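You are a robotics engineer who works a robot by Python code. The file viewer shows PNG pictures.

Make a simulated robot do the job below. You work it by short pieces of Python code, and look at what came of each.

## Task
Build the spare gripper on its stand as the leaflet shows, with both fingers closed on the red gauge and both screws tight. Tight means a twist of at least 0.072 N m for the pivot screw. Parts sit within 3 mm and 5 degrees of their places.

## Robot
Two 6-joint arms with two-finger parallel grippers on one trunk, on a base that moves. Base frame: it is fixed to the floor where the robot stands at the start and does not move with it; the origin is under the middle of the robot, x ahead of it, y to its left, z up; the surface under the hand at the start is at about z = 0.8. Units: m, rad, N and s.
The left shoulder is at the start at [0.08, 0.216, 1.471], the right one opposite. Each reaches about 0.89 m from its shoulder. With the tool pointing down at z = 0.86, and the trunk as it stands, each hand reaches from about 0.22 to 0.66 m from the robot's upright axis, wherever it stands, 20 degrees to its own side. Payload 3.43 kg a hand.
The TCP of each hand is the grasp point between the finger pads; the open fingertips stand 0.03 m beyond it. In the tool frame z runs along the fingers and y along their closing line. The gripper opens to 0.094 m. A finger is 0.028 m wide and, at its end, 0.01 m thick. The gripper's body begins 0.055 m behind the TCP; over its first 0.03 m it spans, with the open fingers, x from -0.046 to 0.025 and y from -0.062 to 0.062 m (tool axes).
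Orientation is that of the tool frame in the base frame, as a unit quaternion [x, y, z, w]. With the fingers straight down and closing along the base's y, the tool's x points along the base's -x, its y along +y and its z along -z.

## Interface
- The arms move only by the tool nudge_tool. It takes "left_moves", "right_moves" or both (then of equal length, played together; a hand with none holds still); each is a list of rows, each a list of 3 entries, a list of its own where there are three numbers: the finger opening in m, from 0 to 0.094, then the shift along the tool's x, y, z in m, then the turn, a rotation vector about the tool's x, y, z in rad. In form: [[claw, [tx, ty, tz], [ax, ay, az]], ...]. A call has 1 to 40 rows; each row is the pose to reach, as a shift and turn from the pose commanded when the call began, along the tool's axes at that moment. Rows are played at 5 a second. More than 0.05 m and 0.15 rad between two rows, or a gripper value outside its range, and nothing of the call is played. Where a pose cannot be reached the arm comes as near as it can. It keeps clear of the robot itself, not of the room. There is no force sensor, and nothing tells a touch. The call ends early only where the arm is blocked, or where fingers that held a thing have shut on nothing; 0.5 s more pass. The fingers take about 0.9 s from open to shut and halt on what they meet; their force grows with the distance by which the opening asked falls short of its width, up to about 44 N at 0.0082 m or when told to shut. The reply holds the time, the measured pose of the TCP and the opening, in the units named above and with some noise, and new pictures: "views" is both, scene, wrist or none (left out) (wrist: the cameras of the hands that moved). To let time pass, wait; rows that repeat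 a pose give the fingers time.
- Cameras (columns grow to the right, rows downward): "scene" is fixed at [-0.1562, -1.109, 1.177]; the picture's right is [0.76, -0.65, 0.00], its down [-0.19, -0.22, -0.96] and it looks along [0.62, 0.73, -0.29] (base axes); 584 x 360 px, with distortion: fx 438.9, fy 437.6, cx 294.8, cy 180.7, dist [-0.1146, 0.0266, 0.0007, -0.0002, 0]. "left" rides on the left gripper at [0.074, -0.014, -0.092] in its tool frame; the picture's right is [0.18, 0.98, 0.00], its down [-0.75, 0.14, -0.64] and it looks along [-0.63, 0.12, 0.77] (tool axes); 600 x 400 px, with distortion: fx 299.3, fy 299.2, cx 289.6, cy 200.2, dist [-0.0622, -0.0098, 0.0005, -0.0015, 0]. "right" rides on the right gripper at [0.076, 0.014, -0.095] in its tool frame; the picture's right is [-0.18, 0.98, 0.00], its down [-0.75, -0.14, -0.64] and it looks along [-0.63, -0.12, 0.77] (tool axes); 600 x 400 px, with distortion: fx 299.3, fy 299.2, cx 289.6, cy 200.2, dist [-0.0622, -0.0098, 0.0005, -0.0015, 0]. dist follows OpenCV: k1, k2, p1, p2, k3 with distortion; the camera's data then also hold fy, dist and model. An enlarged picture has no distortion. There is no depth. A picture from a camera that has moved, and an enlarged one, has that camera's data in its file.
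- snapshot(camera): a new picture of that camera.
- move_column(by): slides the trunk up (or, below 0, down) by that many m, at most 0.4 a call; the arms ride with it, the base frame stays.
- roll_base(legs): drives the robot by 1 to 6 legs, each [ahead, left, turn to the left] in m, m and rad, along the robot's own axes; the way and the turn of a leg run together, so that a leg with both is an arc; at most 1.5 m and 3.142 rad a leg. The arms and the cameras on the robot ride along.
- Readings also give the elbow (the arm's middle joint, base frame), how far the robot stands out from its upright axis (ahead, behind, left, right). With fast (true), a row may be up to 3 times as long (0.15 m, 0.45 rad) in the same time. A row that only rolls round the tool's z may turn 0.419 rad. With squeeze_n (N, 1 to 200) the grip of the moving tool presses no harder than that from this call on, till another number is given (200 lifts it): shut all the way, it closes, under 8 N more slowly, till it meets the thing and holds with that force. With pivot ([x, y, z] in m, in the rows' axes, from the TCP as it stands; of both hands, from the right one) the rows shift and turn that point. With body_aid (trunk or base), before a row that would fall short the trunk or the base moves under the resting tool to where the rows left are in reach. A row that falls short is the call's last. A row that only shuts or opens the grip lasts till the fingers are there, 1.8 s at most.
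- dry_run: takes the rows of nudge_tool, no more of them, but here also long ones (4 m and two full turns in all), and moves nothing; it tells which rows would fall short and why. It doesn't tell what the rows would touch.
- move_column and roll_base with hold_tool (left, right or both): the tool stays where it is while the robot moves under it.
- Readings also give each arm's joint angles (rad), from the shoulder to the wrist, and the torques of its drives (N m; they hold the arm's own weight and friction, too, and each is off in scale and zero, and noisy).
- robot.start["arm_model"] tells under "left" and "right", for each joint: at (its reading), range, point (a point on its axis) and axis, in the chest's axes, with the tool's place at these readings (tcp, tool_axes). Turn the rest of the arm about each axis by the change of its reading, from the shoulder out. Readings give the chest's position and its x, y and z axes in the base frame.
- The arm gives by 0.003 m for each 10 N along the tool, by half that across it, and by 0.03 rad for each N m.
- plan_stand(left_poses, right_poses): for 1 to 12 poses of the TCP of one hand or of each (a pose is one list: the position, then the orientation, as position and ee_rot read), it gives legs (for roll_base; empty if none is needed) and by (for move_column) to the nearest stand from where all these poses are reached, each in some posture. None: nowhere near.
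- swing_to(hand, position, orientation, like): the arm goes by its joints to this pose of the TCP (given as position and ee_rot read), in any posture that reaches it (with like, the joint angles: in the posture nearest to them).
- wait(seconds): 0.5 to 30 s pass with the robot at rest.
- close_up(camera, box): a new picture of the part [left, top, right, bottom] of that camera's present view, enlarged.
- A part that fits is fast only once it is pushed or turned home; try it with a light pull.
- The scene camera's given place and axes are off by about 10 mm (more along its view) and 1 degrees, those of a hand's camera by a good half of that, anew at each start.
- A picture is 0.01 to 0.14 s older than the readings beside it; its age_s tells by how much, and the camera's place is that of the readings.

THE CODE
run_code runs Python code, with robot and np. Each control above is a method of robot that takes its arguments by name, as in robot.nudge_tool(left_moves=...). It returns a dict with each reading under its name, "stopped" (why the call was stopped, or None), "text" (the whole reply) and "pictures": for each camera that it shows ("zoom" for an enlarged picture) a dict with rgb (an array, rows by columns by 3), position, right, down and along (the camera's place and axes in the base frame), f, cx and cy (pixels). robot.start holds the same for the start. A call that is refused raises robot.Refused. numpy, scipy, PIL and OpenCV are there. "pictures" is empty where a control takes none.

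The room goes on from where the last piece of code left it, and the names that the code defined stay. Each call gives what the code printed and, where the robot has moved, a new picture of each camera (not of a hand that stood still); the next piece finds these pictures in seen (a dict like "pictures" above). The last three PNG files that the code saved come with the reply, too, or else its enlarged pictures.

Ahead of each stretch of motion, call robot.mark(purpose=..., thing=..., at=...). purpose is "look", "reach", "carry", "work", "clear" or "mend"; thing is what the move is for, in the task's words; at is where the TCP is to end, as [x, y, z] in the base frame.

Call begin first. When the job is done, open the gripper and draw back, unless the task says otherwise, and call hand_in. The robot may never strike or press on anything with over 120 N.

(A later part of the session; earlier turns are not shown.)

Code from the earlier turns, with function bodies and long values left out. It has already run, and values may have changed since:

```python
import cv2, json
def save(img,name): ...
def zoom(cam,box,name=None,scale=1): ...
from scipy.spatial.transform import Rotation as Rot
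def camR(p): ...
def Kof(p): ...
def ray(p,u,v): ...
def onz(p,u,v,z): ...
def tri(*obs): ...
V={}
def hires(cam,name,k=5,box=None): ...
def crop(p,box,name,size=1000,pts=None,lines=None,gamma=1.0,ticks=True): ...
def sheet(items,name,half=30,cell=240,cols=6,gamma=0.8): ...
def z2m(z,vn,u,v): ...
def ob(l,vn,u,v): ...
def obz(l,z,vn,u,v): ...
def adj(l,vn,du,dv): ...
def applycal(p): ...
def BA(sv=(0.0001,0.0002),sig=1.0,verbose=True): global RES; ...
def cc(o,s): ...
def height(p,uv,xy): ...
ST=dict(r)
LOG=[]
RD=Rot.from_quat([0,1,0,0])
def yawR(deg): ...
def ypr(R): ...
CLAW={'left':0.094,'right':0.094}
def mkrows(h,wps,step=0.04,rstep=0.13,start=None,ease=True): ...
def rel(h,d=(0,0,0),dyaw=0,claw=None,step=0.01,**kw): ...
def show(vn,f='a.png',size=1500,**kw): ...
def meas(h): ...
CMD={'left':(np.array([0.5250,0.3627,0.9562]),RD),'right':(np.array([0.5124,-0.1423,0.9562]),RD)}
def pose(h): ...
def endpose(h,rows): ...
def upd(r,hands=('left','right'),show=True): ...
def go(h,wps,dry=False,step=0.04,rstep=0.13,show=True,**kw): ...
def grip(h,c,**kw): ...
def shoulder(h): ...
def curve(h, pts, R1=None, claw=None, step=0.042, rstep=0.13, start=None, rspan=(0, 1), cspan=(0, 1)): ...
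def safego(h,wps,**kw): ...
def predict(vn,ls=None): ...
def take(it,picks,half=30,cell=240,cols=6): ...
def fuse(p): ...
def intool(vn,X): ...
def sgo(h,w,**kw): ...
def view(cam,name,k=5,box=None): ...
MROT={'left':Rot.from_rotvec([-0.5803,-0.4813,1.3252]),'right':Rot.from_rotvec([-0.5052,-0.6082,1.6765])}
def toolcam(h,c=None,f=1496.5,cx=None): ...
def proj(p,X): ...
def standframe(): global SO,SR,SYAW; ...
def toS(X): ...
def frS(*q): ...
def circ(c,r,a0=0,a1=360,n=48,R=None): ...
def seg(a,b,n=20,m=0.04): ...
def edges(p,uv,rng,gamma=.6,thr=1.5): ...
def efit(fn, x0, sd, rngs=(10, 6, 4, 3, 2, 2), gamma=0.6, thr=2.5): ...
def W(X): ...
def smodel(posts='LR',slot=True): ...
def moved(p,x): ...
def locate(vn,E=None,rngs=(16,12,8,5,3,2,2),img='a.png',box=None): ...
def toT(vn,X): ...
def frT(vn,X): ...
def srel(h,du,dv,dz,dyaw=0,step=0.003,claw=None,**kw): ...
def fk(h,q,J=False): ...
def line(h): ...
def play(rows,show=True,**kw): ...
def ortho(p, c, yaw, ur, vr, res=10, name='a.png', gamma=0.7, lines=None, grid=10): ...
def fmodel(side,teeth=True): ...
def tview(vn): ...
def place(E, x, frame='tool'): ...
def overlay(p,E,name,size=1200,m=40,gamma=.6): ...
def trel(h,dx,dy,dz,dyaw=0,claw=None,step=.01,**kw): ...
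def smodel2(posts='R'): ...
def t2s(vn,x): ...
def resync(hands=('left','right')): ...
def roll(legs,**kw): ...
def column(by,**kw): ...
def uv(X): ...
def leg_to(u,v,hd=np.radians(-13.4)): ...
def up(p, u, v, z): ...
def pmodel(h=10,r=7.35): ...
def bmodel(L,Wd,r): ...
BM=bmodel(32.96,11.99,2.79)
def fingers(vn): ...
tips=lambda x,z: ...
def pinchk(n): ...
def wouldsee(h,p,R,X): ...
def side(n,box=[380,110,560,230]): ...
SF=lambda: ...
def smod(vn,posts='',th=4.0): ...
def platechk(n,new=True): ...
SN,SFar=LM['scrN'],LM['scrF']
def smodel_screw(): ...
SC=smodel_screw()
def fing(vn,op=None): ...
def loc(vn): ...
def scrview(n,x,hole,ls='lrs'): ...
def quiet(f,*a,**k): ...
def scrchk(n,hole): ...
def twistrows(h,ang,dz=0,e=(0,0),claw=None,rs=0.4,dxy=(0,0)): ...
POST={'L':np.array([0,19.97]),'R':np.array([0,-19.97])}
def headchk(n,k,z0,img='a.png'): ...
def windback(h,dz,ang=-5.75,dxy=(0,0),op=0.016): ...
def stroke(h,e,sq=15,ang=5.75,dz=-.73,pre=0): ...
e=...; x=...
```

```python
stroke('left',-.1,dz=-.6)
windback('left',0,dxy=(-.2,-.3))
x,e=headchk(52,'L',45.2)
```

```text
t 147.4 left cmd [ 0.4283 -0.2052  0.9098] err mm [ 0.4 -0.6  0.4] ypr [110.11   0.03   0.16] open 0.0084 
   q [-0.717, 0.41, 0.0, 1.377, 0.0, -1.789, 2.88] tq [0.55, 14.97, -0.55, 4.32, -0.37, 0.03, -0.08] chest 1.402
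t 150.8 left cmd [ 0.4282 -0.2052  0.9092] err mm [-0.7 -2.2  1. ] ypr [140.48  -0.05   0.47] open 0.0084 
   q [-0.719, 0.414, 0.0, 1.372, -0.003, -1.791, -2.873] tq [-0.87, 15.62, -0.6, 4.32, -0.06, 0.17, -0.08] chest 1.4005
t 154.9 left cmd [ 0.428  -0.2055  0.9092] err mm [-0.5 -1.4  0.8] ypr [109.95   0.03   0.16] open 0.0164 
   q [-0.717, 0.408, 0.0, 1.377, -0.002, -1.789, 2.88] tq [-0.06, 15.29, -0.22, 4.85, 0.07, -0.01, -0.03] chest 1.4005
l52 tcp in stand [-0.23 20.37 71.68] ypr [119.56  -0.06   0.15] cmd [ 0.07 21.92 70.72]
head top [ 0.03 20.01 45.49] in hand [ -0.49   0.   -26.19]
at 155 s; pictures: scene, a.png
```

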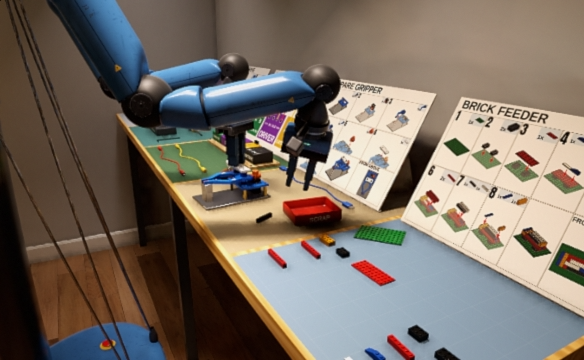

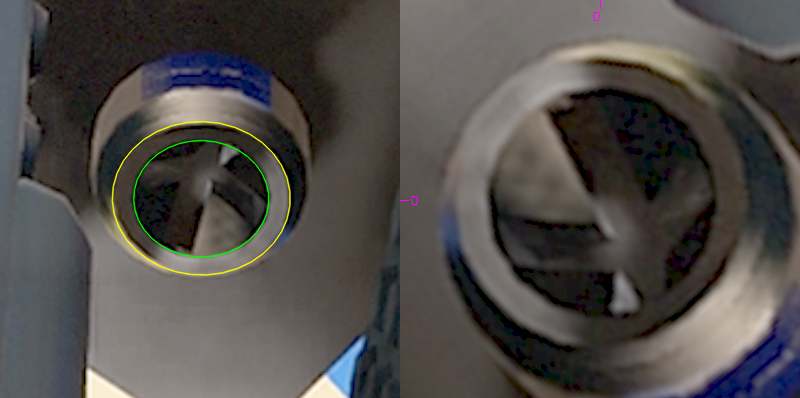

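```python
def tq(h,n=4):
    T=[ST[h+'_joint torques']];Q=[ST[h+'_joint angles'][6]]
    for i in range(n):upd(robot.wait(seconds=.5),show=False);T.append(ST[h+'_joint torques']);Q.append(ST[h+'_joint angles'][6])
    T=np.array(T);print('roll torque',T[:,6],'mean',T[:,6].mean().round(3),'q',Q);return T
stroke('left',-.2,sq=9,dz=-.6)
windback('left',0,dxy=(0.1,-.1))
x,e=headchk(53,'L',44.8)
```

```text
t 156.0 left cmd [ 0.428  -0.2055  0.9092] err mm [-0.3 -1.8  1.1] ypr [110.11   0.03   0.16] open 0.0079 
   q [-0.717, 0.412, 0.0, 1.374, 0.0, -1.789, 2.88] tq [-0.34, 14.75, -0.36, 4.48, -0.06, 0.1, -0.08] chest 1.4005
t 159.5 left cmd [ 0.4279 -0.2055  0.9086] err mm [ 0.4 -2.5 -0.4] ypr [140.48   0.1    0.4 ] open 0.0079 
   q [-0.719, 0.412, 0.0, 1.37, -0.003, -1.789, -2.871] tq [-0.05, 16.51, -0.81, 5.57, -0.16, 0.4, -0.01] chest 1.4007
t 163.4 left cmd [ 0.428  -0.2057  0.9086] err mm [-0.2 -2.  -0. ] ypr [110.04  -0.07   0.09] open 0.0161 
   q [-0.719, 0.407, 0.0, 1.379, -0.002, -1.787, 2.882] tq [-0.9, 15.42, -0.61, 4.69, -0.07, 0.09, -0.05] chest 1.4008
l53 tcp in stand [-0.53 20.18 71.46] ypr [119.58  -0.08  -0.06] cmd [ 0.09 21.74 70.12]
head top [ 0.06 20.02 44.45] in hand [ -0.39  -0.41 -27.01]
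at 163 s; pictures: scene, a.png
```

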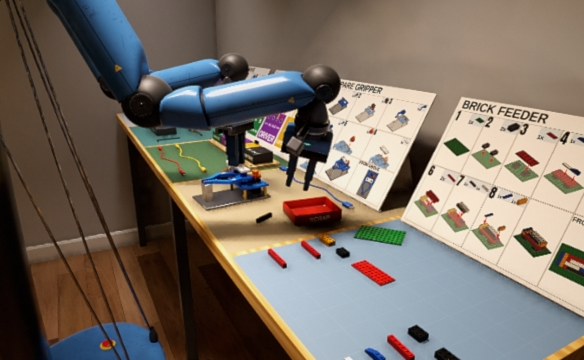

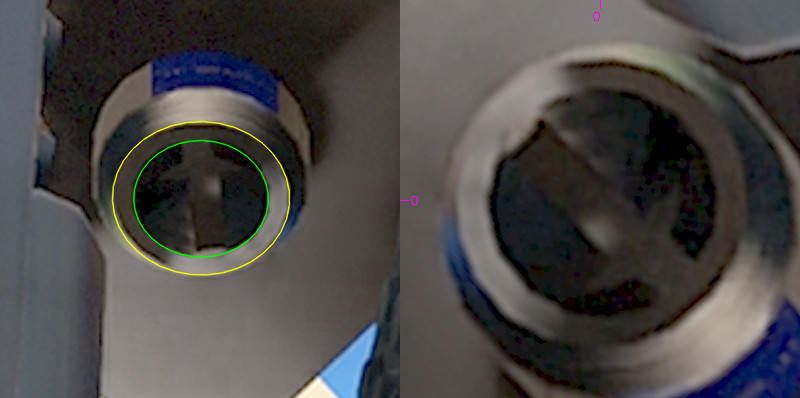

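```python
play({'left':[[0.016,[0,0,.0003],[0,0,0]],[0.0,[0,0,.0003],[0,0,0]]]},squeeze_n=9);T0=tq('left',5)
def yawerr(h):
    c=robot.snapshot(camera=h)['pictures'][h];U,_,Vt=np.linalg.svd(camR(c))
    return [round(float((R*CMD[h][1].inv()).as_rotvec()[2]),4) for R in(meas(h)[1],Rot.from_matrix(U@Vt)*MROT[h].inv())]
print(yawerr('left'))
for i in range(2):
    play({'left':twistrows('left',1.571,-.08,(-.2,0))});print(yawerr('left'));tq('left',4)
view('left','l54',5,[240,110,340,190]);crop(V['l54'],[1540,820,1680,960],'a.png',500,gamma=.4)
```

```text
t 164.5 left cmd [ 0.428  -0.2057  0.9083] err mm [ 0.3 -2.4 -0.1] ypr [109.95  -0.16   0.03] open 0.0079 
   q [-0.719, 0.408, 0.0, 1.375, -0.003, -1.784, 2.878] tq [-0.37, 13.42, -0.5, 4.02, 0.36, -0.32, -0.03] chest 1.4008
roll torque [-0.03  0.    0.01 -0.07 -0.04  0.02] mean -0.018 q [2.878, 2.88, 2.88, 2.88, 2.88, 2.88]
[-0.0009, -0.0004]
t 168.4 left cmd [ 0.4282 -0.2058  0.9082] err mm [-0.1 -2.3 -0. ] ypr [20.04 -0.19  0.27] open 0.0077 
   q [-0.721, 0.412, 0.0, 1.372, -0.005, -1.785, 1.309] tq [0.09, 14.52, -0.53, 4.44, 0.05, 0.06, -0.13] chest 1.4008
[0.0008, -0.0016]
roll torque [-0.13 -0.03  0.03  0.03  0.02] mean -0.016 q [1.309, 1.309, 1.309, 1.309, 1.309]
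t 171.8 left cmd [ 0.4281 -0.206   0.9081] err mm [ 0.3 -2.  -0. ] ypr [-69.8    0.09   0.07] open 0.0076 
   q [-0.717, 0.41, 0.0, 1.372, 0.002, -1.784, -0.262] tq [0.27, 14.9, -0.69, 5.51, 0.08, 0.04, -0.17] chest 1.401
[0.004, 0.0015]
roll torque [-0.17  0.1   0.07 -0.01 -0.09] mean -0.02 q [-0.262, -0.264, -0.262, -0.262, -0.262]
l54 cam in cmd tool [ 0.0726 -0.0164 -0.0921] [-0.5781 -0.4815  1.323 ]
a.png origin 1540 820 scale 3.5714
at 174 s; pictures: scene, left, a.png
```

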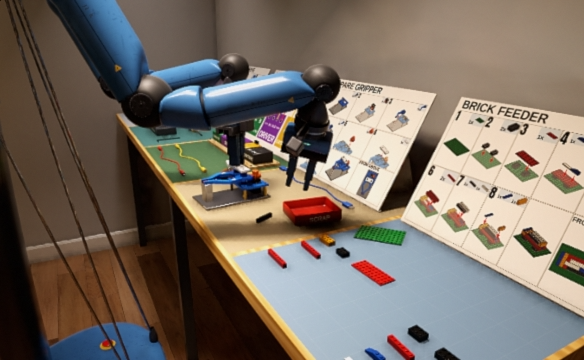

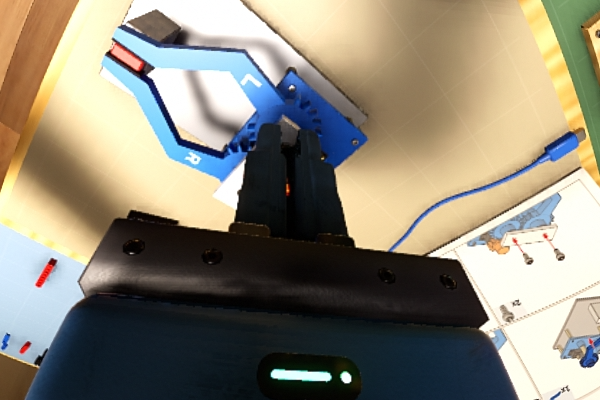

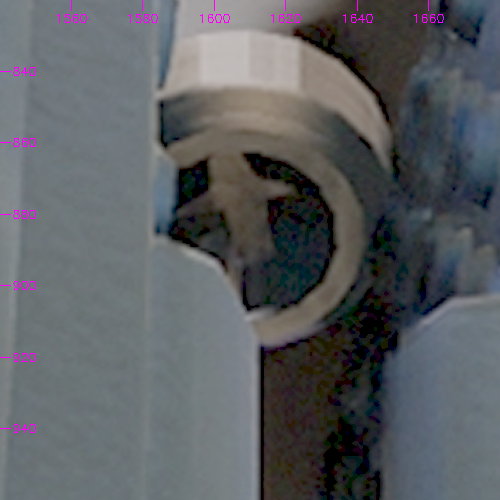

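```python
def cross(n,k='L',z=44.5):
    l='l%d'%n;quiet(view,'left',l,5,[100,10,500,230]);quiet(loc,l)
    x=quiet(efit,lambda x:[(V[l],e) for e in place(SC,x,'stand')],[*POST[k],z,0,0,0],[.15,.15,.6,.01,.2,.2],(5,4,3,2,2),.45,1.5)
    print('head',x[:3].round(2),'in hand',(RD.apply(toT(l,W(x[:3])))*1000).round(2));m=proj(V[l],W(x[:3]))[0].round()
    return np.vstack([crop(V[l],[*(m-60),*(m+60)],None,400,gamma=.4,ticks=False)[:398,:398],ortho(V[l],W(x[:3]-[0,0,2.6]),SYAW,(-4,4),(-4,4),50,None,.4,grid=100)[:398,:398]])
ims=[cross(54)]
play({'left':twistrows('left',.7,0,(-.2,0))});print(yawerr('left'))
ims.append(cross(55));save(np.hstack(ims),'a.png')
```

```text
l54 tcp in stand [ 0.15 19.75 70.78] ypr [-60.41   0.09   0.01] cmd [ 0.29 21.39 69.66]
head [-0.04 19.97 44.3 ] in hand [ -0.26  -0.01 -26.48]
t 174.6 left cmd [ 0.428  -0.206   0.9081] err mm [ 0.3 -2.2 -0. ] ypr [-110.11    0.16    0.03] open 0.0076 
   q [-0.717, 0.412, 0.0, 1.37, 0.002, -1.785, -0.962] tq [0.04, 14.51, -0.38, 3.97, -0.18, 0.02, -0.04] chest 1.401
[0.0004, 0.0022]
l55 tcp in stand [ 0.07 19.59 70.85] ypr [-100.47    0.18    0.03] cmd [ 0.16 21.37 69.66]
head [ 0.06 20.01 44.15] in hand [ -0.43  -0.   -26.7 ]
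at 175 s; pictures: scene, left, a.png
```

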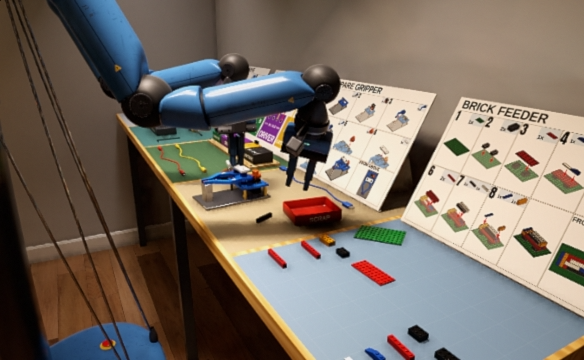

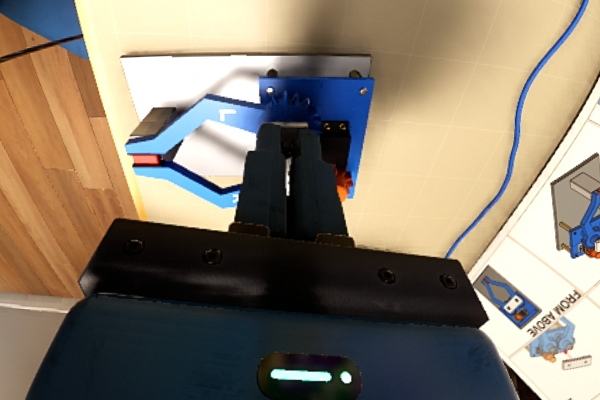

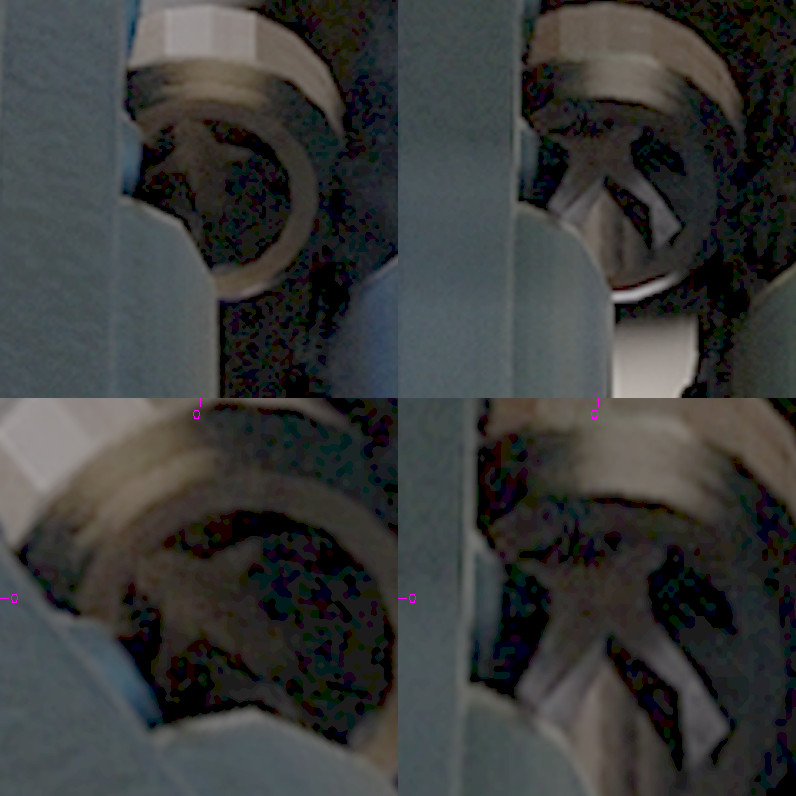

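```python
def sharp(l,X,n=12):
    p=V[l];u,v=(proj(p,X)[0]-[p['cx'],p['cy']])/5+[289.6,200.2];u=int(u);v=int(v)
    Z=[robot.close_up(camera=p['cam'],box=[u-45,v-30,u+45,v+30])['pictures']['zoom'] for i in range(n)];z=Z[0]
    return dict({k:p[k] for k in('position','right','down','along','cam')},f=z['f'],cx=z['cx'],cy=z['cy'],rgb=(255*np.mean([(q['rgb']/255.) for q in Z],0)**.45).astype(np.uint8))
def cross(n,k='L',z=44.3):
    l='l%d'%n;quiet(view,'left',l,5,[100,10,500,230]);quiet(loc,l)
    x=quiet(efit,lambda x:[(V[l],e) for e in place(SC,x,'stand')],[*POST[k],z,0,0,0],[.15,.15,.6,.01,.2,.2],(5,4,3,2,2),.45,1.5)
    print('head',x[:3].round(2),'in hand',(RD.apply(toT(l,W(x[:3])))*1000).round(2))
    im=ortho(sharp(l,W(x[:3])),W(x[:3]-[0,0,2.6]),SYAW,(-4,4),(-4,4),50,None,1,grid=100)[:398,:398].astype(float)
    lo,hi=np.percentile(im[90:310,90:310],[1,99]);return ((im-lo)/(hi-lo)*230).clip(0,255).astype(np.uint8)
ims=[cross(55)]
grip('left',0.0,squeeze_n=18)
def tighten(n,a=.14):
    T=[]
    for i in range(n):
        play({'left':twistrows('left',a,0,(-.3,0))},show=False);T.append(ST['left_joint torques'][6]);print(ST['time'],ST['left_joint torques'],ST['left_joint angles'][6],yawerr('left'))
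    print('mean',np.mean(T))
tighten(5)
ims.append(cross(56));save(np.hstack(ims),'a.png')
```

```text
l55 tcp in stand [ 0.07 19.58 70.85] ypr [-100.47    0.18    0.04] cmd [ 0.16 21.37 69.66]
head [ 0.02 19.99 44.12] in hand [ -0.41  -0.03 -26.73]
t 174.9 left cmd [ 0.428  -0.206   0.9081] err mm [ 0.3 -2.3 -0. ] ypr [-110.11    0.16    0.03] open 0.0076 
   q [-0.717, 0.412, 0.0, 1.37, 0.002, -1.785, -0.962] tq [-0.2, 14.81, -0.42, 4.56, -0.16, 0.16, -0.01] chest 1.401
175.5 [-0.59, 14.22, -0.74, 4.3, 0.02, -0.12, -0.16] -1.107 [-0.0027, -0.003]
176.0 [-0.13, 14.6, -0.81, 4.54, 0.02, 0.14, -0.18] -1.243 [-0.0014, -0.0015]
176.5 [-0.29, 14.54, -0.44, 4.08, 0.07, 0.13, -0.12] -1.382 [0.0017, 0.0007]
177.1 [-0.36, 14.89, -0.43, 4.45, -0.06, 0.27, -0.09] -1.518 [0.0068, 0.0055]
177.6 [0.13, 15.19, -0.36, 4.18, 0.07, 0.06, -0.08] -1.663 [0.0006, 0.0002]
mean -0.12599999999999997
l56 tcp in stand [ 0.15 19.76 70.53] ypr [-140.67    0.16    0.15] cmd [-0.02 21.48 69.66]
head [ 0.13 19.91 43.9 ] in hand [ -0.1   -0.03 -26.63]
at 178 s; pictures: scene, left, a.png
```

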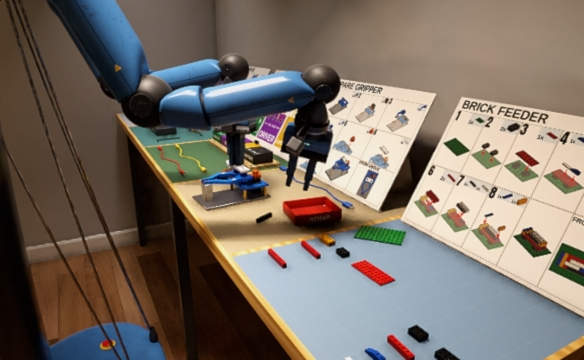

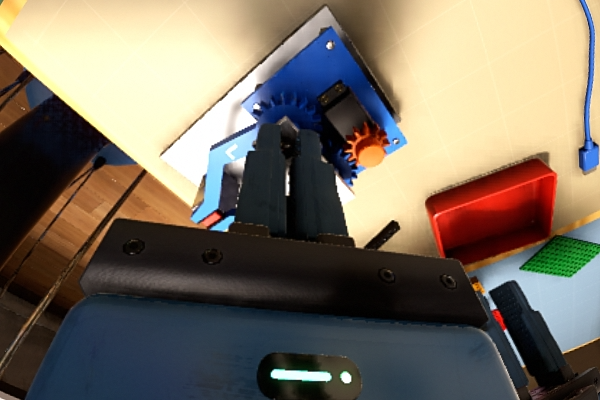

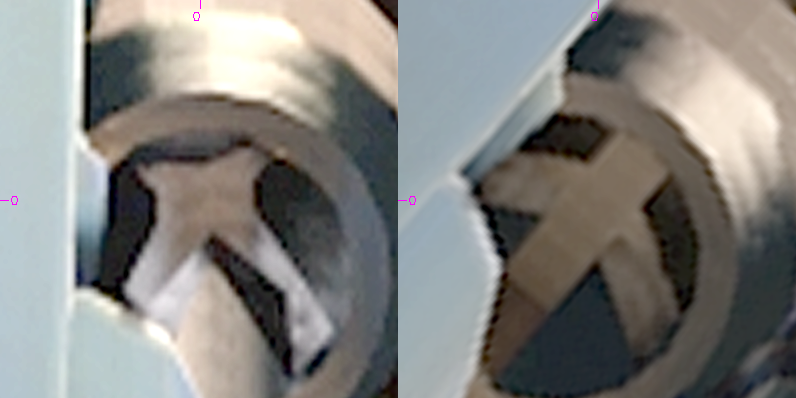

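```python
idle=[L['left_joint torques'][6] for L in LOG if L['time']<166];print('idle',np.mean(idle),np.std(idle),len(idle))
r=play({'left':[[0.0,[0,0,0],[0,0,0]]]*3},squeeze_n=32);print(r['text'][-300:])
tighten(6,.1);print(ST['left_opening'])
ims.append(cross(57));save(np.hstack(ims),'a.png')
```

```text
idle -0.030465116279069764 0.04559444521308276 86
t 178.4 left cmd [ 0.4278 -0.2059  0.9081] err mm [ 0.6 -2.  -0. ] ypr [-150.34    0.17    0.19] open 0.0079 
   q [-0.717, 0.412, 0.0, 1.37, 0.0, -1.785, -1.665] tq [-0.6, 14.76, -0.69, 4.98, -0.15, -0.02, -0.06] chest 1.401
s allow a turn about the tool's z of: [1.222, -4.538]
trunk travel left (down, up): [-0.732, 0.108]
robot x, y, heading: [0.0115, 0.0081, -0.237]
stands out: [0.57, 0.359, 0.326, 0.462]
chest position: [0.0131, 0.0075, 1.401]
chest axes: [[0.971, -0.2391, 0.0], [0.2391, 0.971, 0.0], [0.0, 0.0, 1.0]]
179.0 [-0.8, 14.5, -0.5, 4.69, -0.09, -0.02, -0.2] -1.761 [0.0016, 0.0036]
179.5 [-0.53, 14.99, -0.32, 4.04, -0.08, 0.43, -0.12] -1.864 [-0.0, 0.0002]
180.1 [-1.51, 15.87, -0.89, 4.56, 0.57, 0.44, -0.14] -1.96 [0.003, 0.0022]
180.6 [-1.88, 15.76, -0.86, 4.66, 0.63, 0.11, -0.17] -2.059 [0.0006, 0.0022]
181.1 [-2.07, 15.68, -0.31, 4.95, 0.56, 0.59, -0.17] -2.157 [0.0045, 0.0046]
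181.6 [-1.01, 16.45, -0.85, 4.75, 0.6, 0.47, 0.0] -2.262 [0.0005, -0.0006]
mean -0.13333333333333333
0.0082
l57 tcp in stand [ 0.14 19.72 70.89] ypr [184.83   0.35   0.39] cmd [-0.09 21.64 69.66]
head [ 0.02 19.96 44.14] in hand [ -0.08  -0.09 -26.75]
at 182 s; pictures: scene, left, a.png
```

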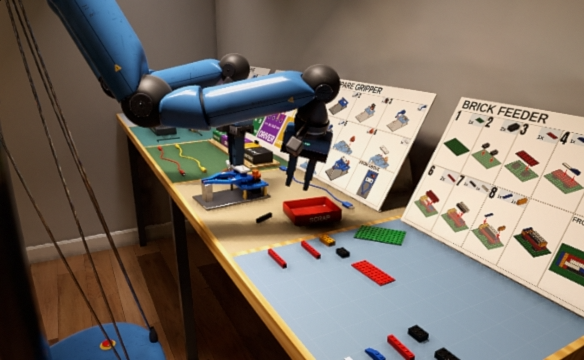

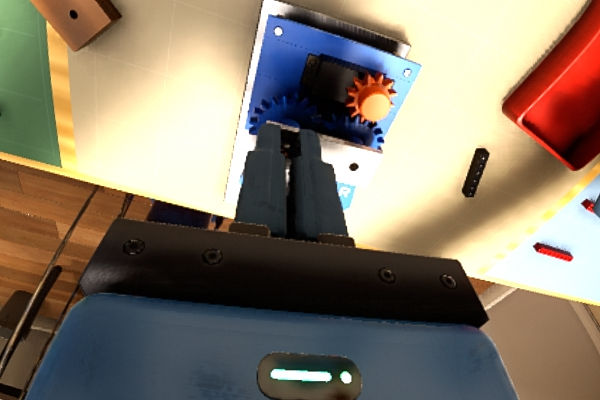

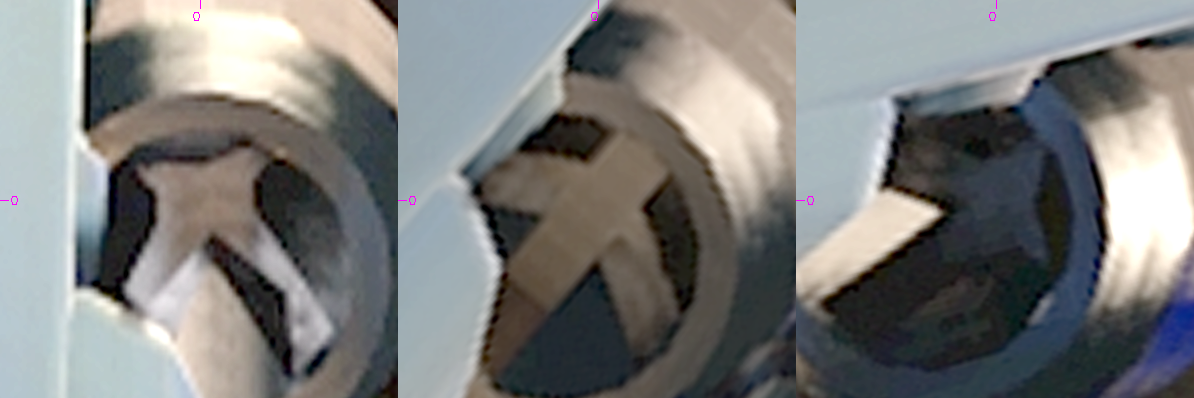

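```python
d=pose('left')[1].inv().apply(SR.apply([.0002,.0003,-.0002])).tolist()
play({'left':[[0.014,[0,0,0],[0,0,0]],[0.014,d,[0,0,0]],[0.0,d,[0,0,0]]]},squeeze_n=36)
tighten(5,.11);print(ST['left_opening'])
ims.append(cross(58));save(np.hstack(ims),'a.png')
```

```text
t 183.1 left cmd [ 0.428  -0.2055  0.9079] err mm [ 0.5 -2.6  0.3] ypr [175.41  -0.24   0.22] open 0.0081 
   q [-0.721, 0.412, 0.0, 1.372, -0.007, -1.785, -2.262] tq [-1.94, 15.29, -0.57, 4.75, 0.92, 0.42, 0.02] chest 1.4012
183.7 [-2.19, 15.04, -0.66, 4.66, 0.91, 0.16, -0.11] -2.37 [0.0023, 0.0025]
184.2 [-1.18, 14.55, -1.0, 3.88, 0.3, 0.2, -0.13] -2.484 [-0.0025, -0.002]
184.9 [-0.8, 13.69, -0.63, 4.25, 0.35, 0.33, -0.16] -2.592 [-0.0003, -0.0]
185.5 [-2.25, 14.7, -0.47, 4.48, 0.54, 0.31, -0.12] -2.697 [0.0049, 0.0071]
186.1 [-0.95, 13.66, -0.6, 4.46, 0.4, -0.06, -0.11] -2.812 [0.0022, -0.001]
mean -0.126
0.0078
l58 tcp in stand [ 0.61 19.76 70.69] ypr [153.44   0.     0.1 ] cmd [ 0.14 22.1  69.46]
head [ 0.08 20.09 43.95] in hand [  0.6   -0.02 -26.74]
at 186 s; pictures: scene, left, a.png
```

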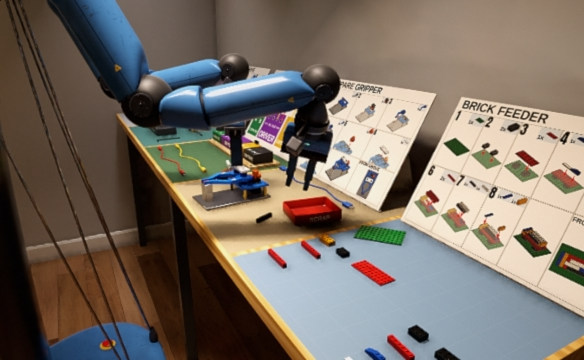

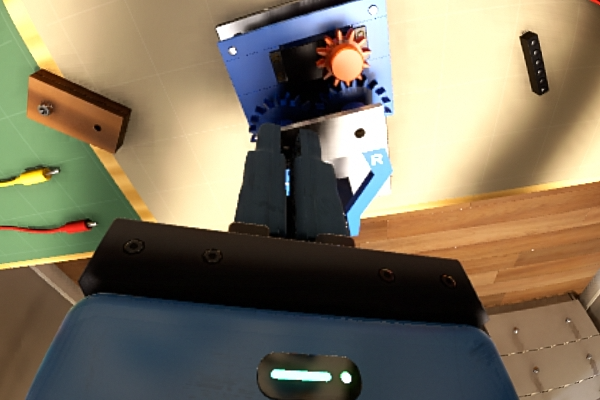

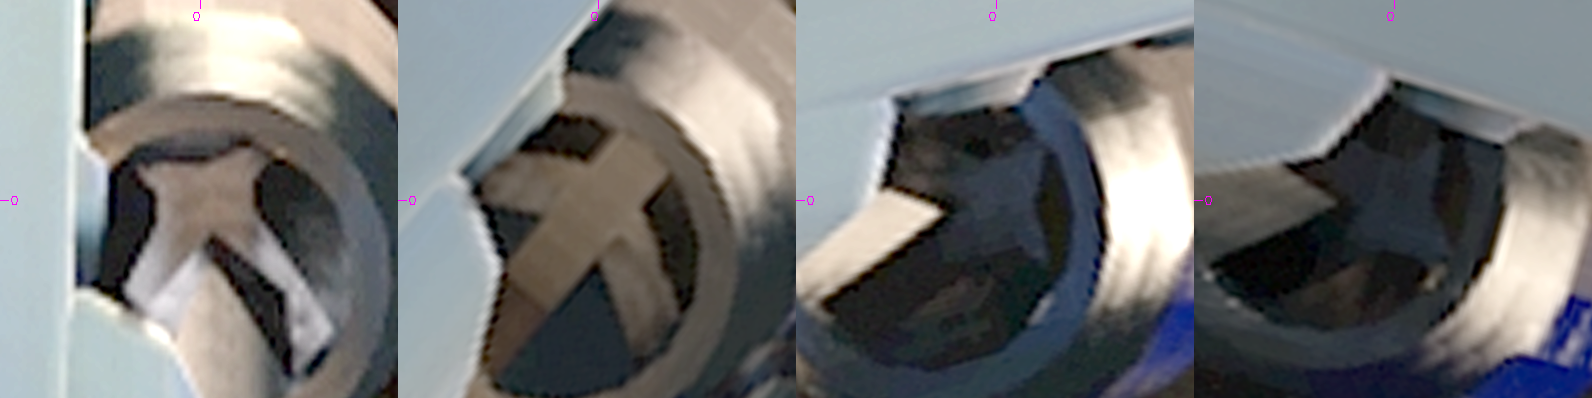

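```python
for i in range(3):
    rel('left',(0,0,.002),show=False);line('left');print(ST['left_opening'])
    im=cross(59+i)
    if toS(V['l%d'%(59+i)]['tv'])[2]>72: break
view('scene','s61',6,[190,130,290,220]);show('s61','a.png',900)
```

```text
cmd z 71.5 meas 69.6 fk 71.6 [-0.04, 15.92, -0.2, 5.52, 0.15, 0.22, -0.15] 1.4011 [-0.732, 0.108]
0.0078
l59 tcp in stand [ 0.58 19.64 70.77] ypr [153.21  -0.01   0.23] cmd [ 0.14 22.1  71.46]
head [ 0.01 19.93 44.13] in hand [  0.57   0.09 -26.64]
cmd z 73.5 meas 69.7 fk 71.8 [-0.83, 18.04, -0.71, 6.72, 0.14, 0.15, -0.02] 1.4007 [-0.732, 0.108]
0.0078
l60 tcp in stand [ 0.48 19.45 70.69] ypr [153.26  -0.08   0.32] cmd [ 0.14 22.1  73.46]
head [ 0.03 19.94 43.96] in hand [  0.56  -0.09 -26.73]
cmd z 75.5 meas 73.2 fk 72.5 [-0.49, 19.77, -0.11, 7.32, -0.29, 0.08, -0.03] 1.4004 [-0.732, 0.108]
0.0078
l61 tcp in stand [ 0.52 19.26 71.97] ypr [153.29  -0.15   0.29] cmd [ 0.14 22.1  75.46]
head [-0.1  19.78 44.71] in hand [  0.76  -0.03 -27.26]
a.png origin 1343 902 scale 1.4851
at 188 s; pictures: scene, a.png
```

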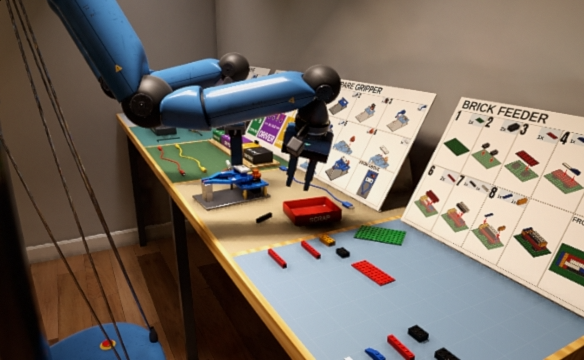

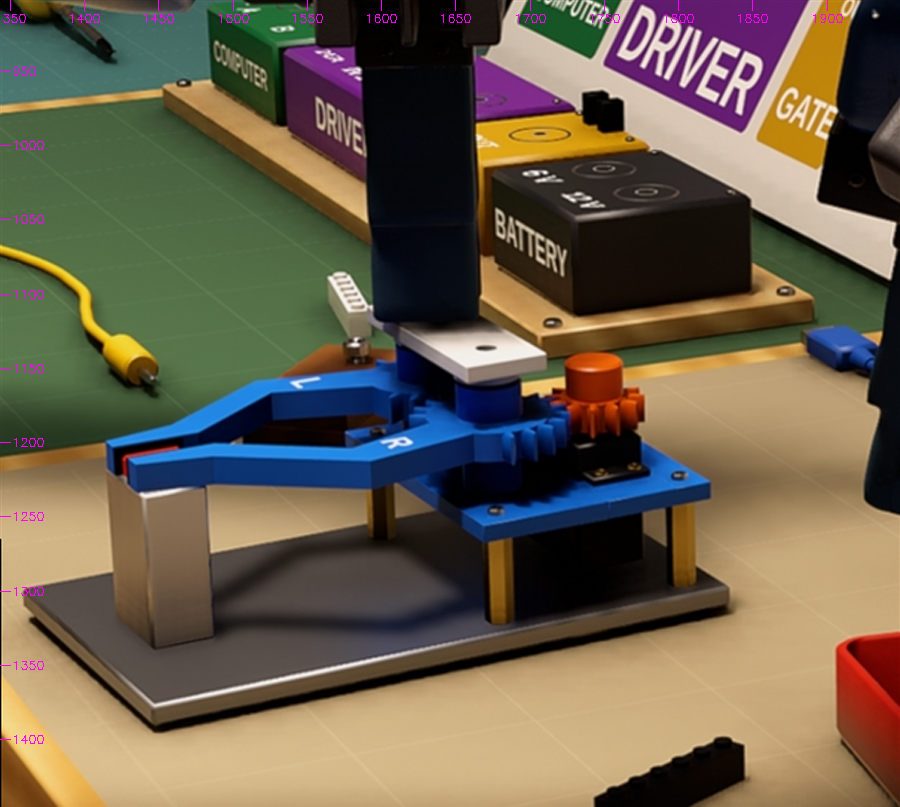

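```python
def standfit(vn):
    E=[toS(e) for e in smod(vn)]
    return efit(lambda x:[(V[vn],e) for e in place(E,x,'stand')],np.zeros(6),[.3,.3,1,.1,.3,.3],(10,8,5,4))
for v in('s42','s61'):standfit(v)
view('right','r61',6,[380,60,590,230]);loc('r61')
for v in('r48','r61','l58','l61'):efit(lambda x:[(V[v],e) for e in place(BM,x,'stand')],[-.3,-.2,40,-89.9,0,0],[.3,.1,1,1,.3,.3],(6,4,3,2,2))
A=[crop(V[v],[1550,830,1670,950],None,400,gamma=.4) for v in('l58','l60','l61')];save(np.hstack(A),'a.png')
d=cv2.absdiff(V['s42']['rgb'],V['s61']['rgb']);crop(dict(V['s61'],rgb=d),[1340,1050,1860,1410],'b.png',1000,gamma=.6)
```

```text
efit [-0.156  0.102  0.327 -0.008 -0.017  0.345] sd [0.156 0.273 0.118 0.093 0.105 0.077] inl 183/240 rms 0.47
efit [ 0.345 -0.128  0.612  0.017 -0.287 -0.161] sd [0.164 0.273 0.127 0.095 0.107 0.091] inl 166/240 rms 0.52
r61 cam in cmd tool [ 0.0803  0.0127 -0.0943] [-0.5094 -0.611   1.6774]
efit [ 0.734  2.238 -2.292 -0.406  4.614 -1.939] sd [0.22  0.132 0.246 0.672 0.423 0.682] inl 294/616 rms 0.58
r61 tcp in stand [  45.03 -205.14   66.13] ypr [49.95 -3.22 19.91] cmd [  45. -205.   70.]
efit [ -0.306  -0.198  39.664 -89.654   0.099   0.136] sd [0.037 0.099 0.101 0.103 0.191 0.178] inl 82/188 rms 0.44
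efit [ -0.058  -0.223  39.269 -90.424  -0.216   0.311] sd [0.03  0.099 0.135 0.088 0.189 0.231] inl 79/188 rms 0.45
efit [ -0.555  -0.094  39.298 -90.156  -0.108   0.047] sd [0.075 0.027 0.126 0.163 0.159 0.26 ] inl 108/188 rms 0.49
efit [ -0.454  -0.38   40.155 -89.244  -0.375  -0.141] sd [0.084 0.028 0.145 0.14  0.188 0.231] inl 109/188 rms 0.57
b.png origin 1340 1050 scale 1.9231
at 188 s; pictures: a.png, b.png
```

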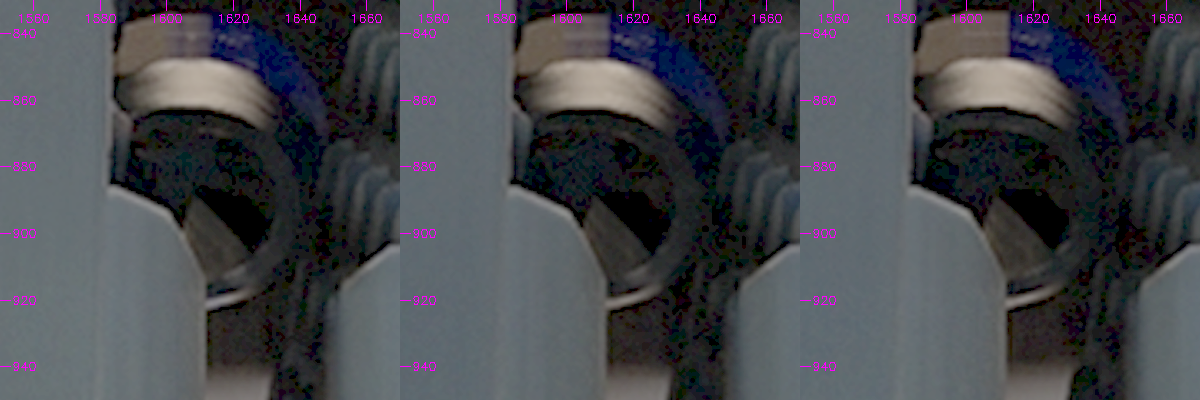

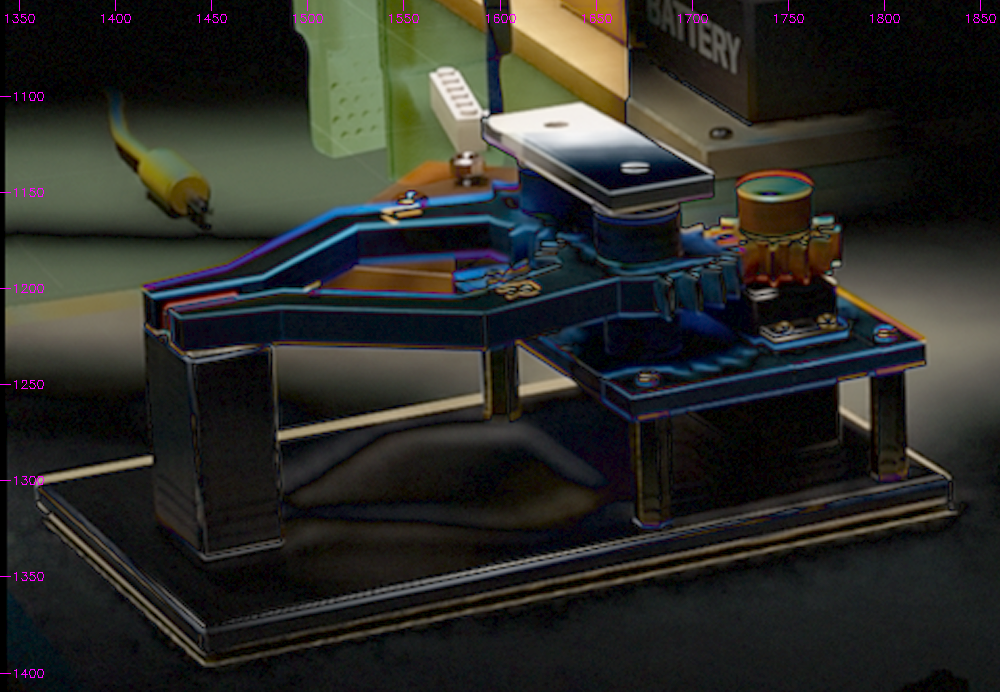

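```python
p,R=pose('left')
go('left',[(p+[0,0,-.0055],None,None,.002),(None,None,0.016)])
rel('left',(0,0,.0006),show=False)
tighten(8,-.11)
view('scene','s62',6,[190,130,290,220]);standfit('s62')
im=cross(62);save(np.hstack(ims[-2:]+[im]),'a.png')
```

```text
t 189.5 left cmd [ 0.4281 -0.2053  0.9084] err mm [ 0.2 -1.9  0.6] ypr [143.75  -0.07   0.22] open 0.0159 
   q [-0.717, 0.407, 0.0, 1.379, -0.003, -1.785, -2.815] tq [-0.1, 14.15, -0.93, 5.07, -0.07, -0.03, -0.02] chest 1.4007
190.5 [-0.4, 14.94, -0.34, 4.51, -0.01, 0.16, -0.01] -2.707 [-0.0034, -0.0011]
191.2 [0.1, 15.95, -0.59, 4.76, 0.06, -0.1, -0.01] -2.595 [0.0016, -0.0008]
191.8 [-0.4, 14.4, -1.03, 4.47, 0.01, -0.1, -0.06] -2.485 [0.0015, 0.0]
192.4 [0.09, 14.6, -0.48, 5.1, 0.06, 0.0, -0.05] -2.374 [0.0043, 0.0033]
192.9 [-0.56, 15.21, -0.56, 4.49, 0.03, 0.03, -0.07] -2.267 [-0.0035, -0.0021]
193.4 [-0.27, 14.9, -0.29, 4.61, -0.1, 0.09, -0.03] -2.152 [0.0025, 0.0042]
193.9 [-0.35, 15.39, -0.48, 4.72, 0.0, -0.05, -0.05] -2.044 [0.0027, 0.0009]
194.4 [-0.58, 15.45, -0.44, 5.22, 0.0, 0.03, 0.02] -1.936 [0.0012, 0.0001]
mean -0.0325
efit [ 0.132 -0.027  0.561  0.008 -0.11  -0.167] sd [0.16  0.274 0.126 0.093 0.105 0.092] inl 176/240 rms 0.47
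l62 tcp in stand [-0.02 19.15 71.39] ypr [-156.21    0.19    0.13] cmd [ 0.14 21.84 70.56]
head [ 0.05 19.87 44.29] in hand [ -0.43  -0.55 -27.1 ]
at 194 s; pictures: scene, left, a.png
```

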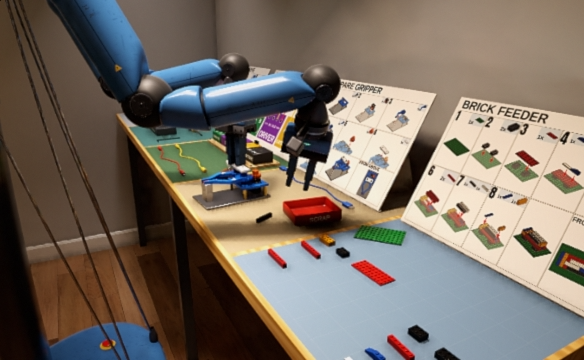

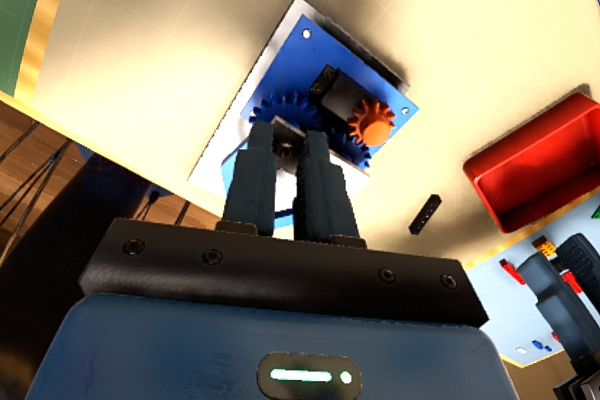

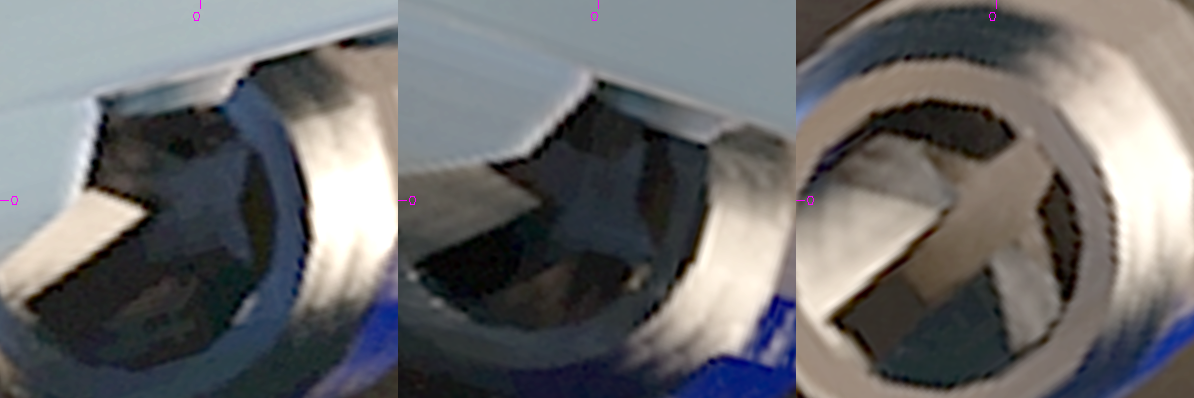

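```python
d=pose('left')[1].inv().apply(SR.apply([.0001,.0005,0])).tolist()
play({'left':[[0.016,d,[0,0,0]],[0.0,d,[0,0,0]]]},squeeze_n=200)
def tighten(n,a=.14,e=0):
    T=[]
    for i in range(n):
        play({'left':twistrows('left',a,0,(e,0))},show=False);T.append(ST['left_joint torques'][6]);print(ST['time'],ST['left_joint torques'],ST['left_joint angles'][6],ST['left_opening'])
    print('mean',np.mean(T))
tighten(4,.22)
im2=cross(63);save(np.hstack([im,im2]),'a.png')
```

```text
t 195.8 left cmd [ 0.4282 -0.2051  0.909 ] err mm [-0.3 -0.9  0.3] ypr [-165.64    0.27    0.31] open 0.0074 
   q [-0.716, 0.412, 0.0, 1.372, 0.0, -1.789, -1.936] tq [-1.48, 17.84, -0.45, 5.42, 0.44, -0.05, -0.02] chest 1.4005
196.4 [0.2, 17.58, -0.54, 5.99, 0.16, 0.35, -0.06] -2.152 0.0075
196.9 [-0.29, 16.06, -0.95, 5.3, 0.06, 0.15, -0.11] -2.372 0.0072
197.4 [-2.2, 15.7, -0.6, 4.7, 0.63, 0.14, -0.05] -2.594 0.0072
197.9 [-1.12, 15.02, -0.71, 4.85, 0.35, 0.12, -0.17] -2.813 0.0071
mean -0.0975
l63 tcp in stand [ 0.43 19.91 71.6 ] ypr [153.59   0.34   0.19] cmd [ 0.24 22.34 70.56]
head [ 0.02 19.93 44.05] in hand [  0.19   0.15 -27.56]
at 198 s; pictures: scene, left, a.png
```

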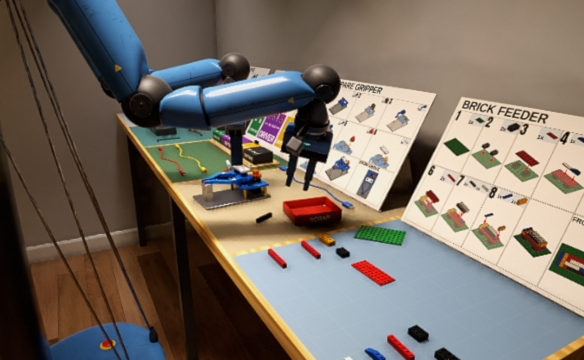

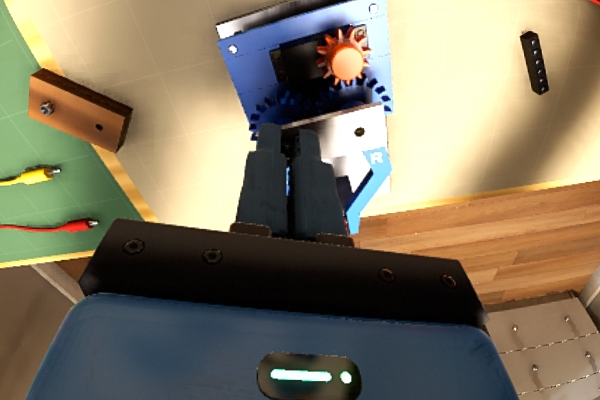

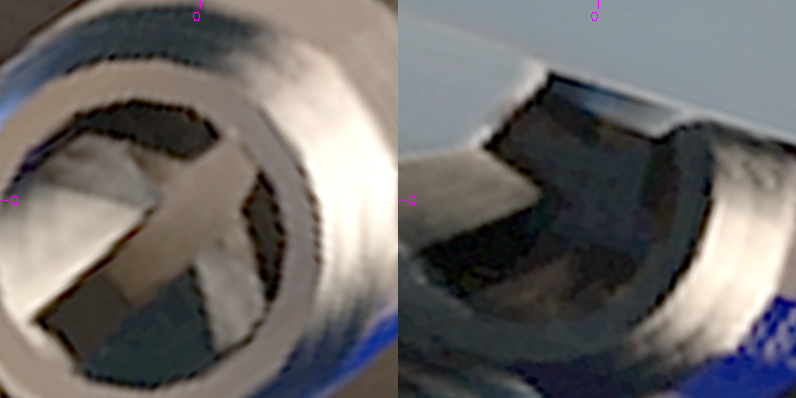

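```python
A=[crop(V['l63'],[1550,830,1670,950],None,300,gamma=.4)]
for i in range(3):
    rel('left',(0,0,-.0037),show=False,step=.002);line('left');print(ST['left_opening'])
    l='l%d'%(64+i);quiet(view,'left',l,5,[100,10,500,230]);V[l]['cmd']=dict(V['l63']['cmd']);fuse(V[l]);quiet(loc,l);A.append(crop(V[l],[1550,830,1670,950],None,300,gamma=.4))
    if toS(V[l]['tv'])[2]<70.5: break
save(np.hstack(A),'a.png')
```

```text
cmd z 66.9 meas 71.5 fk 71.9 [-1.13, 11.99, -0.4, 3.99, 0.36, 0.39, -0.07] 1.4015 [-0.732, 0.108]
0.0071
l64 tcp in stand [ 0.26 19.75 71.62] ypr [153.43   0.06   0.25] cmd [ 0.24 22.34 70.56]
cmd z 63.2 meas 71.5 fk 71.7 [-1.48, 9.98, -0.44, 2.06, 0.54, 0.24, -0.07] 1.4015 [-0.732, 0.108]
0.0071
l65 tcp in stand [ 0.17 19.92 71.55] ypr [153.45  -0.07   0.05] cmd [ 0.24 22.34 70.56]
cmd z 59.5 meas 71.4 fk 70.3 [-1.67, 6.4, -0.36, 0.27, 0.51, 0.69, -0.07] 1.401 [-0.732, 0.108]
0.0071
l66 tcp in stand [ 0.13 19.93 71.55] ypr [153.45  -0.16  -0.02] cmd [ 0.24 22.34 70.56]
at 200 s; pictures: scene, a.png
```

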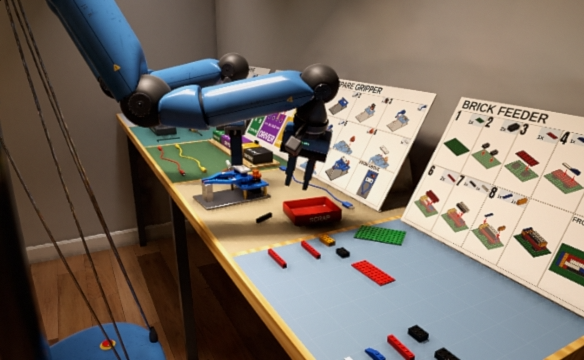

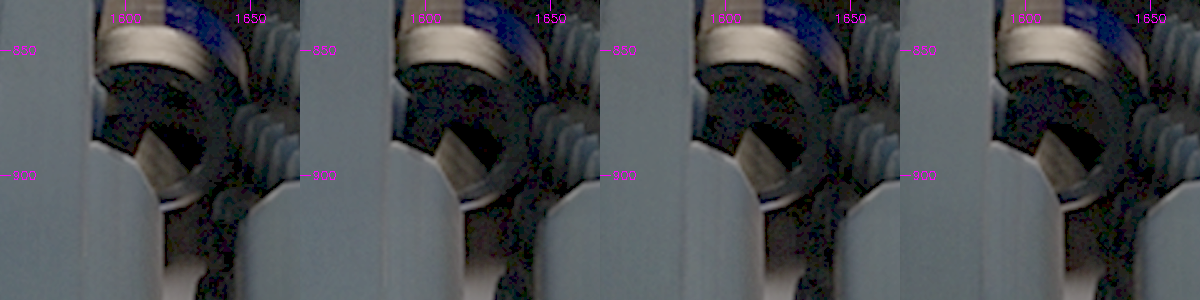

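```python
robot.mark(purpose='clear',thing='screw',at=frS(0,22,100).tolist())
go('left',[(frS(.2,22.2,70.8),None,None,.006),(None,None,0.018)],show=False,squeeze_n=15)
robot.mark(purpose='reach',thing='screw',at=[SFar[0],SFar[1],SFar[2]+.025])
sgo('left',curve('left',[frS(0,22,98),(SFar[0],SFar[1]-.01,0.92),(SFar[0],SFar[1]+.0015,0.860)],yawR(-55),0.02,rspan=(.06,.95)))
view('left','l67');tv=tview('l67');view('scene','s67',6,[190,130,290,220])
g=RD.apply(intool('l67',SFar))*1000;print(g)
V['l67']['tv']=V['l67']['tcp'];V['l67']['Rv']=V['l67']['Rt']
x=efit(lambda x:[(tv,e) for e in place(SC,x)],[*g,0,0,0],[1,1,.3,.01,.3,.3],(12,8,6,4,3,2,2))
A=crop(V['s67'],[1520,1070,1680,1170],None,800,lines=fing('l67'),gamma=.6)
B=crop(tv,[1490,720,1730,960],None,500,lines=place(SC,x),gamma=.5);save(np.hstack([A,B]),'a.png')
```

```text
t 206.9 left cmd [ 0.5021 -0.0504  0.86  ] err mm [ 0.5 -2.3  0.4] ypr [-55.03   0.1    0.31] open 0.0205 
   q [-0.37, 0.234, 0.0, 1.48, -0.002, -1.721, -0.349] tq [-0.77, 12.33, -0.78, 4.93, 0.03, -0.05, 0.0] chest 1.4009
l67 cam in cmd tool [ 0.0716 -0.0155 -0.0937] [-0.5746 -0.4791  1.3279]
[ -0.1878  -0.1354 -38.17  ]
efit [ -0.087   0.263 -38.179   0.     -0.02   -0.002] sd [0.161 0.047 0.286 0.01  0.292 0.297] inl 51/72 rms 0.64
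at 207 s; pictures: scene, left, a.png
```

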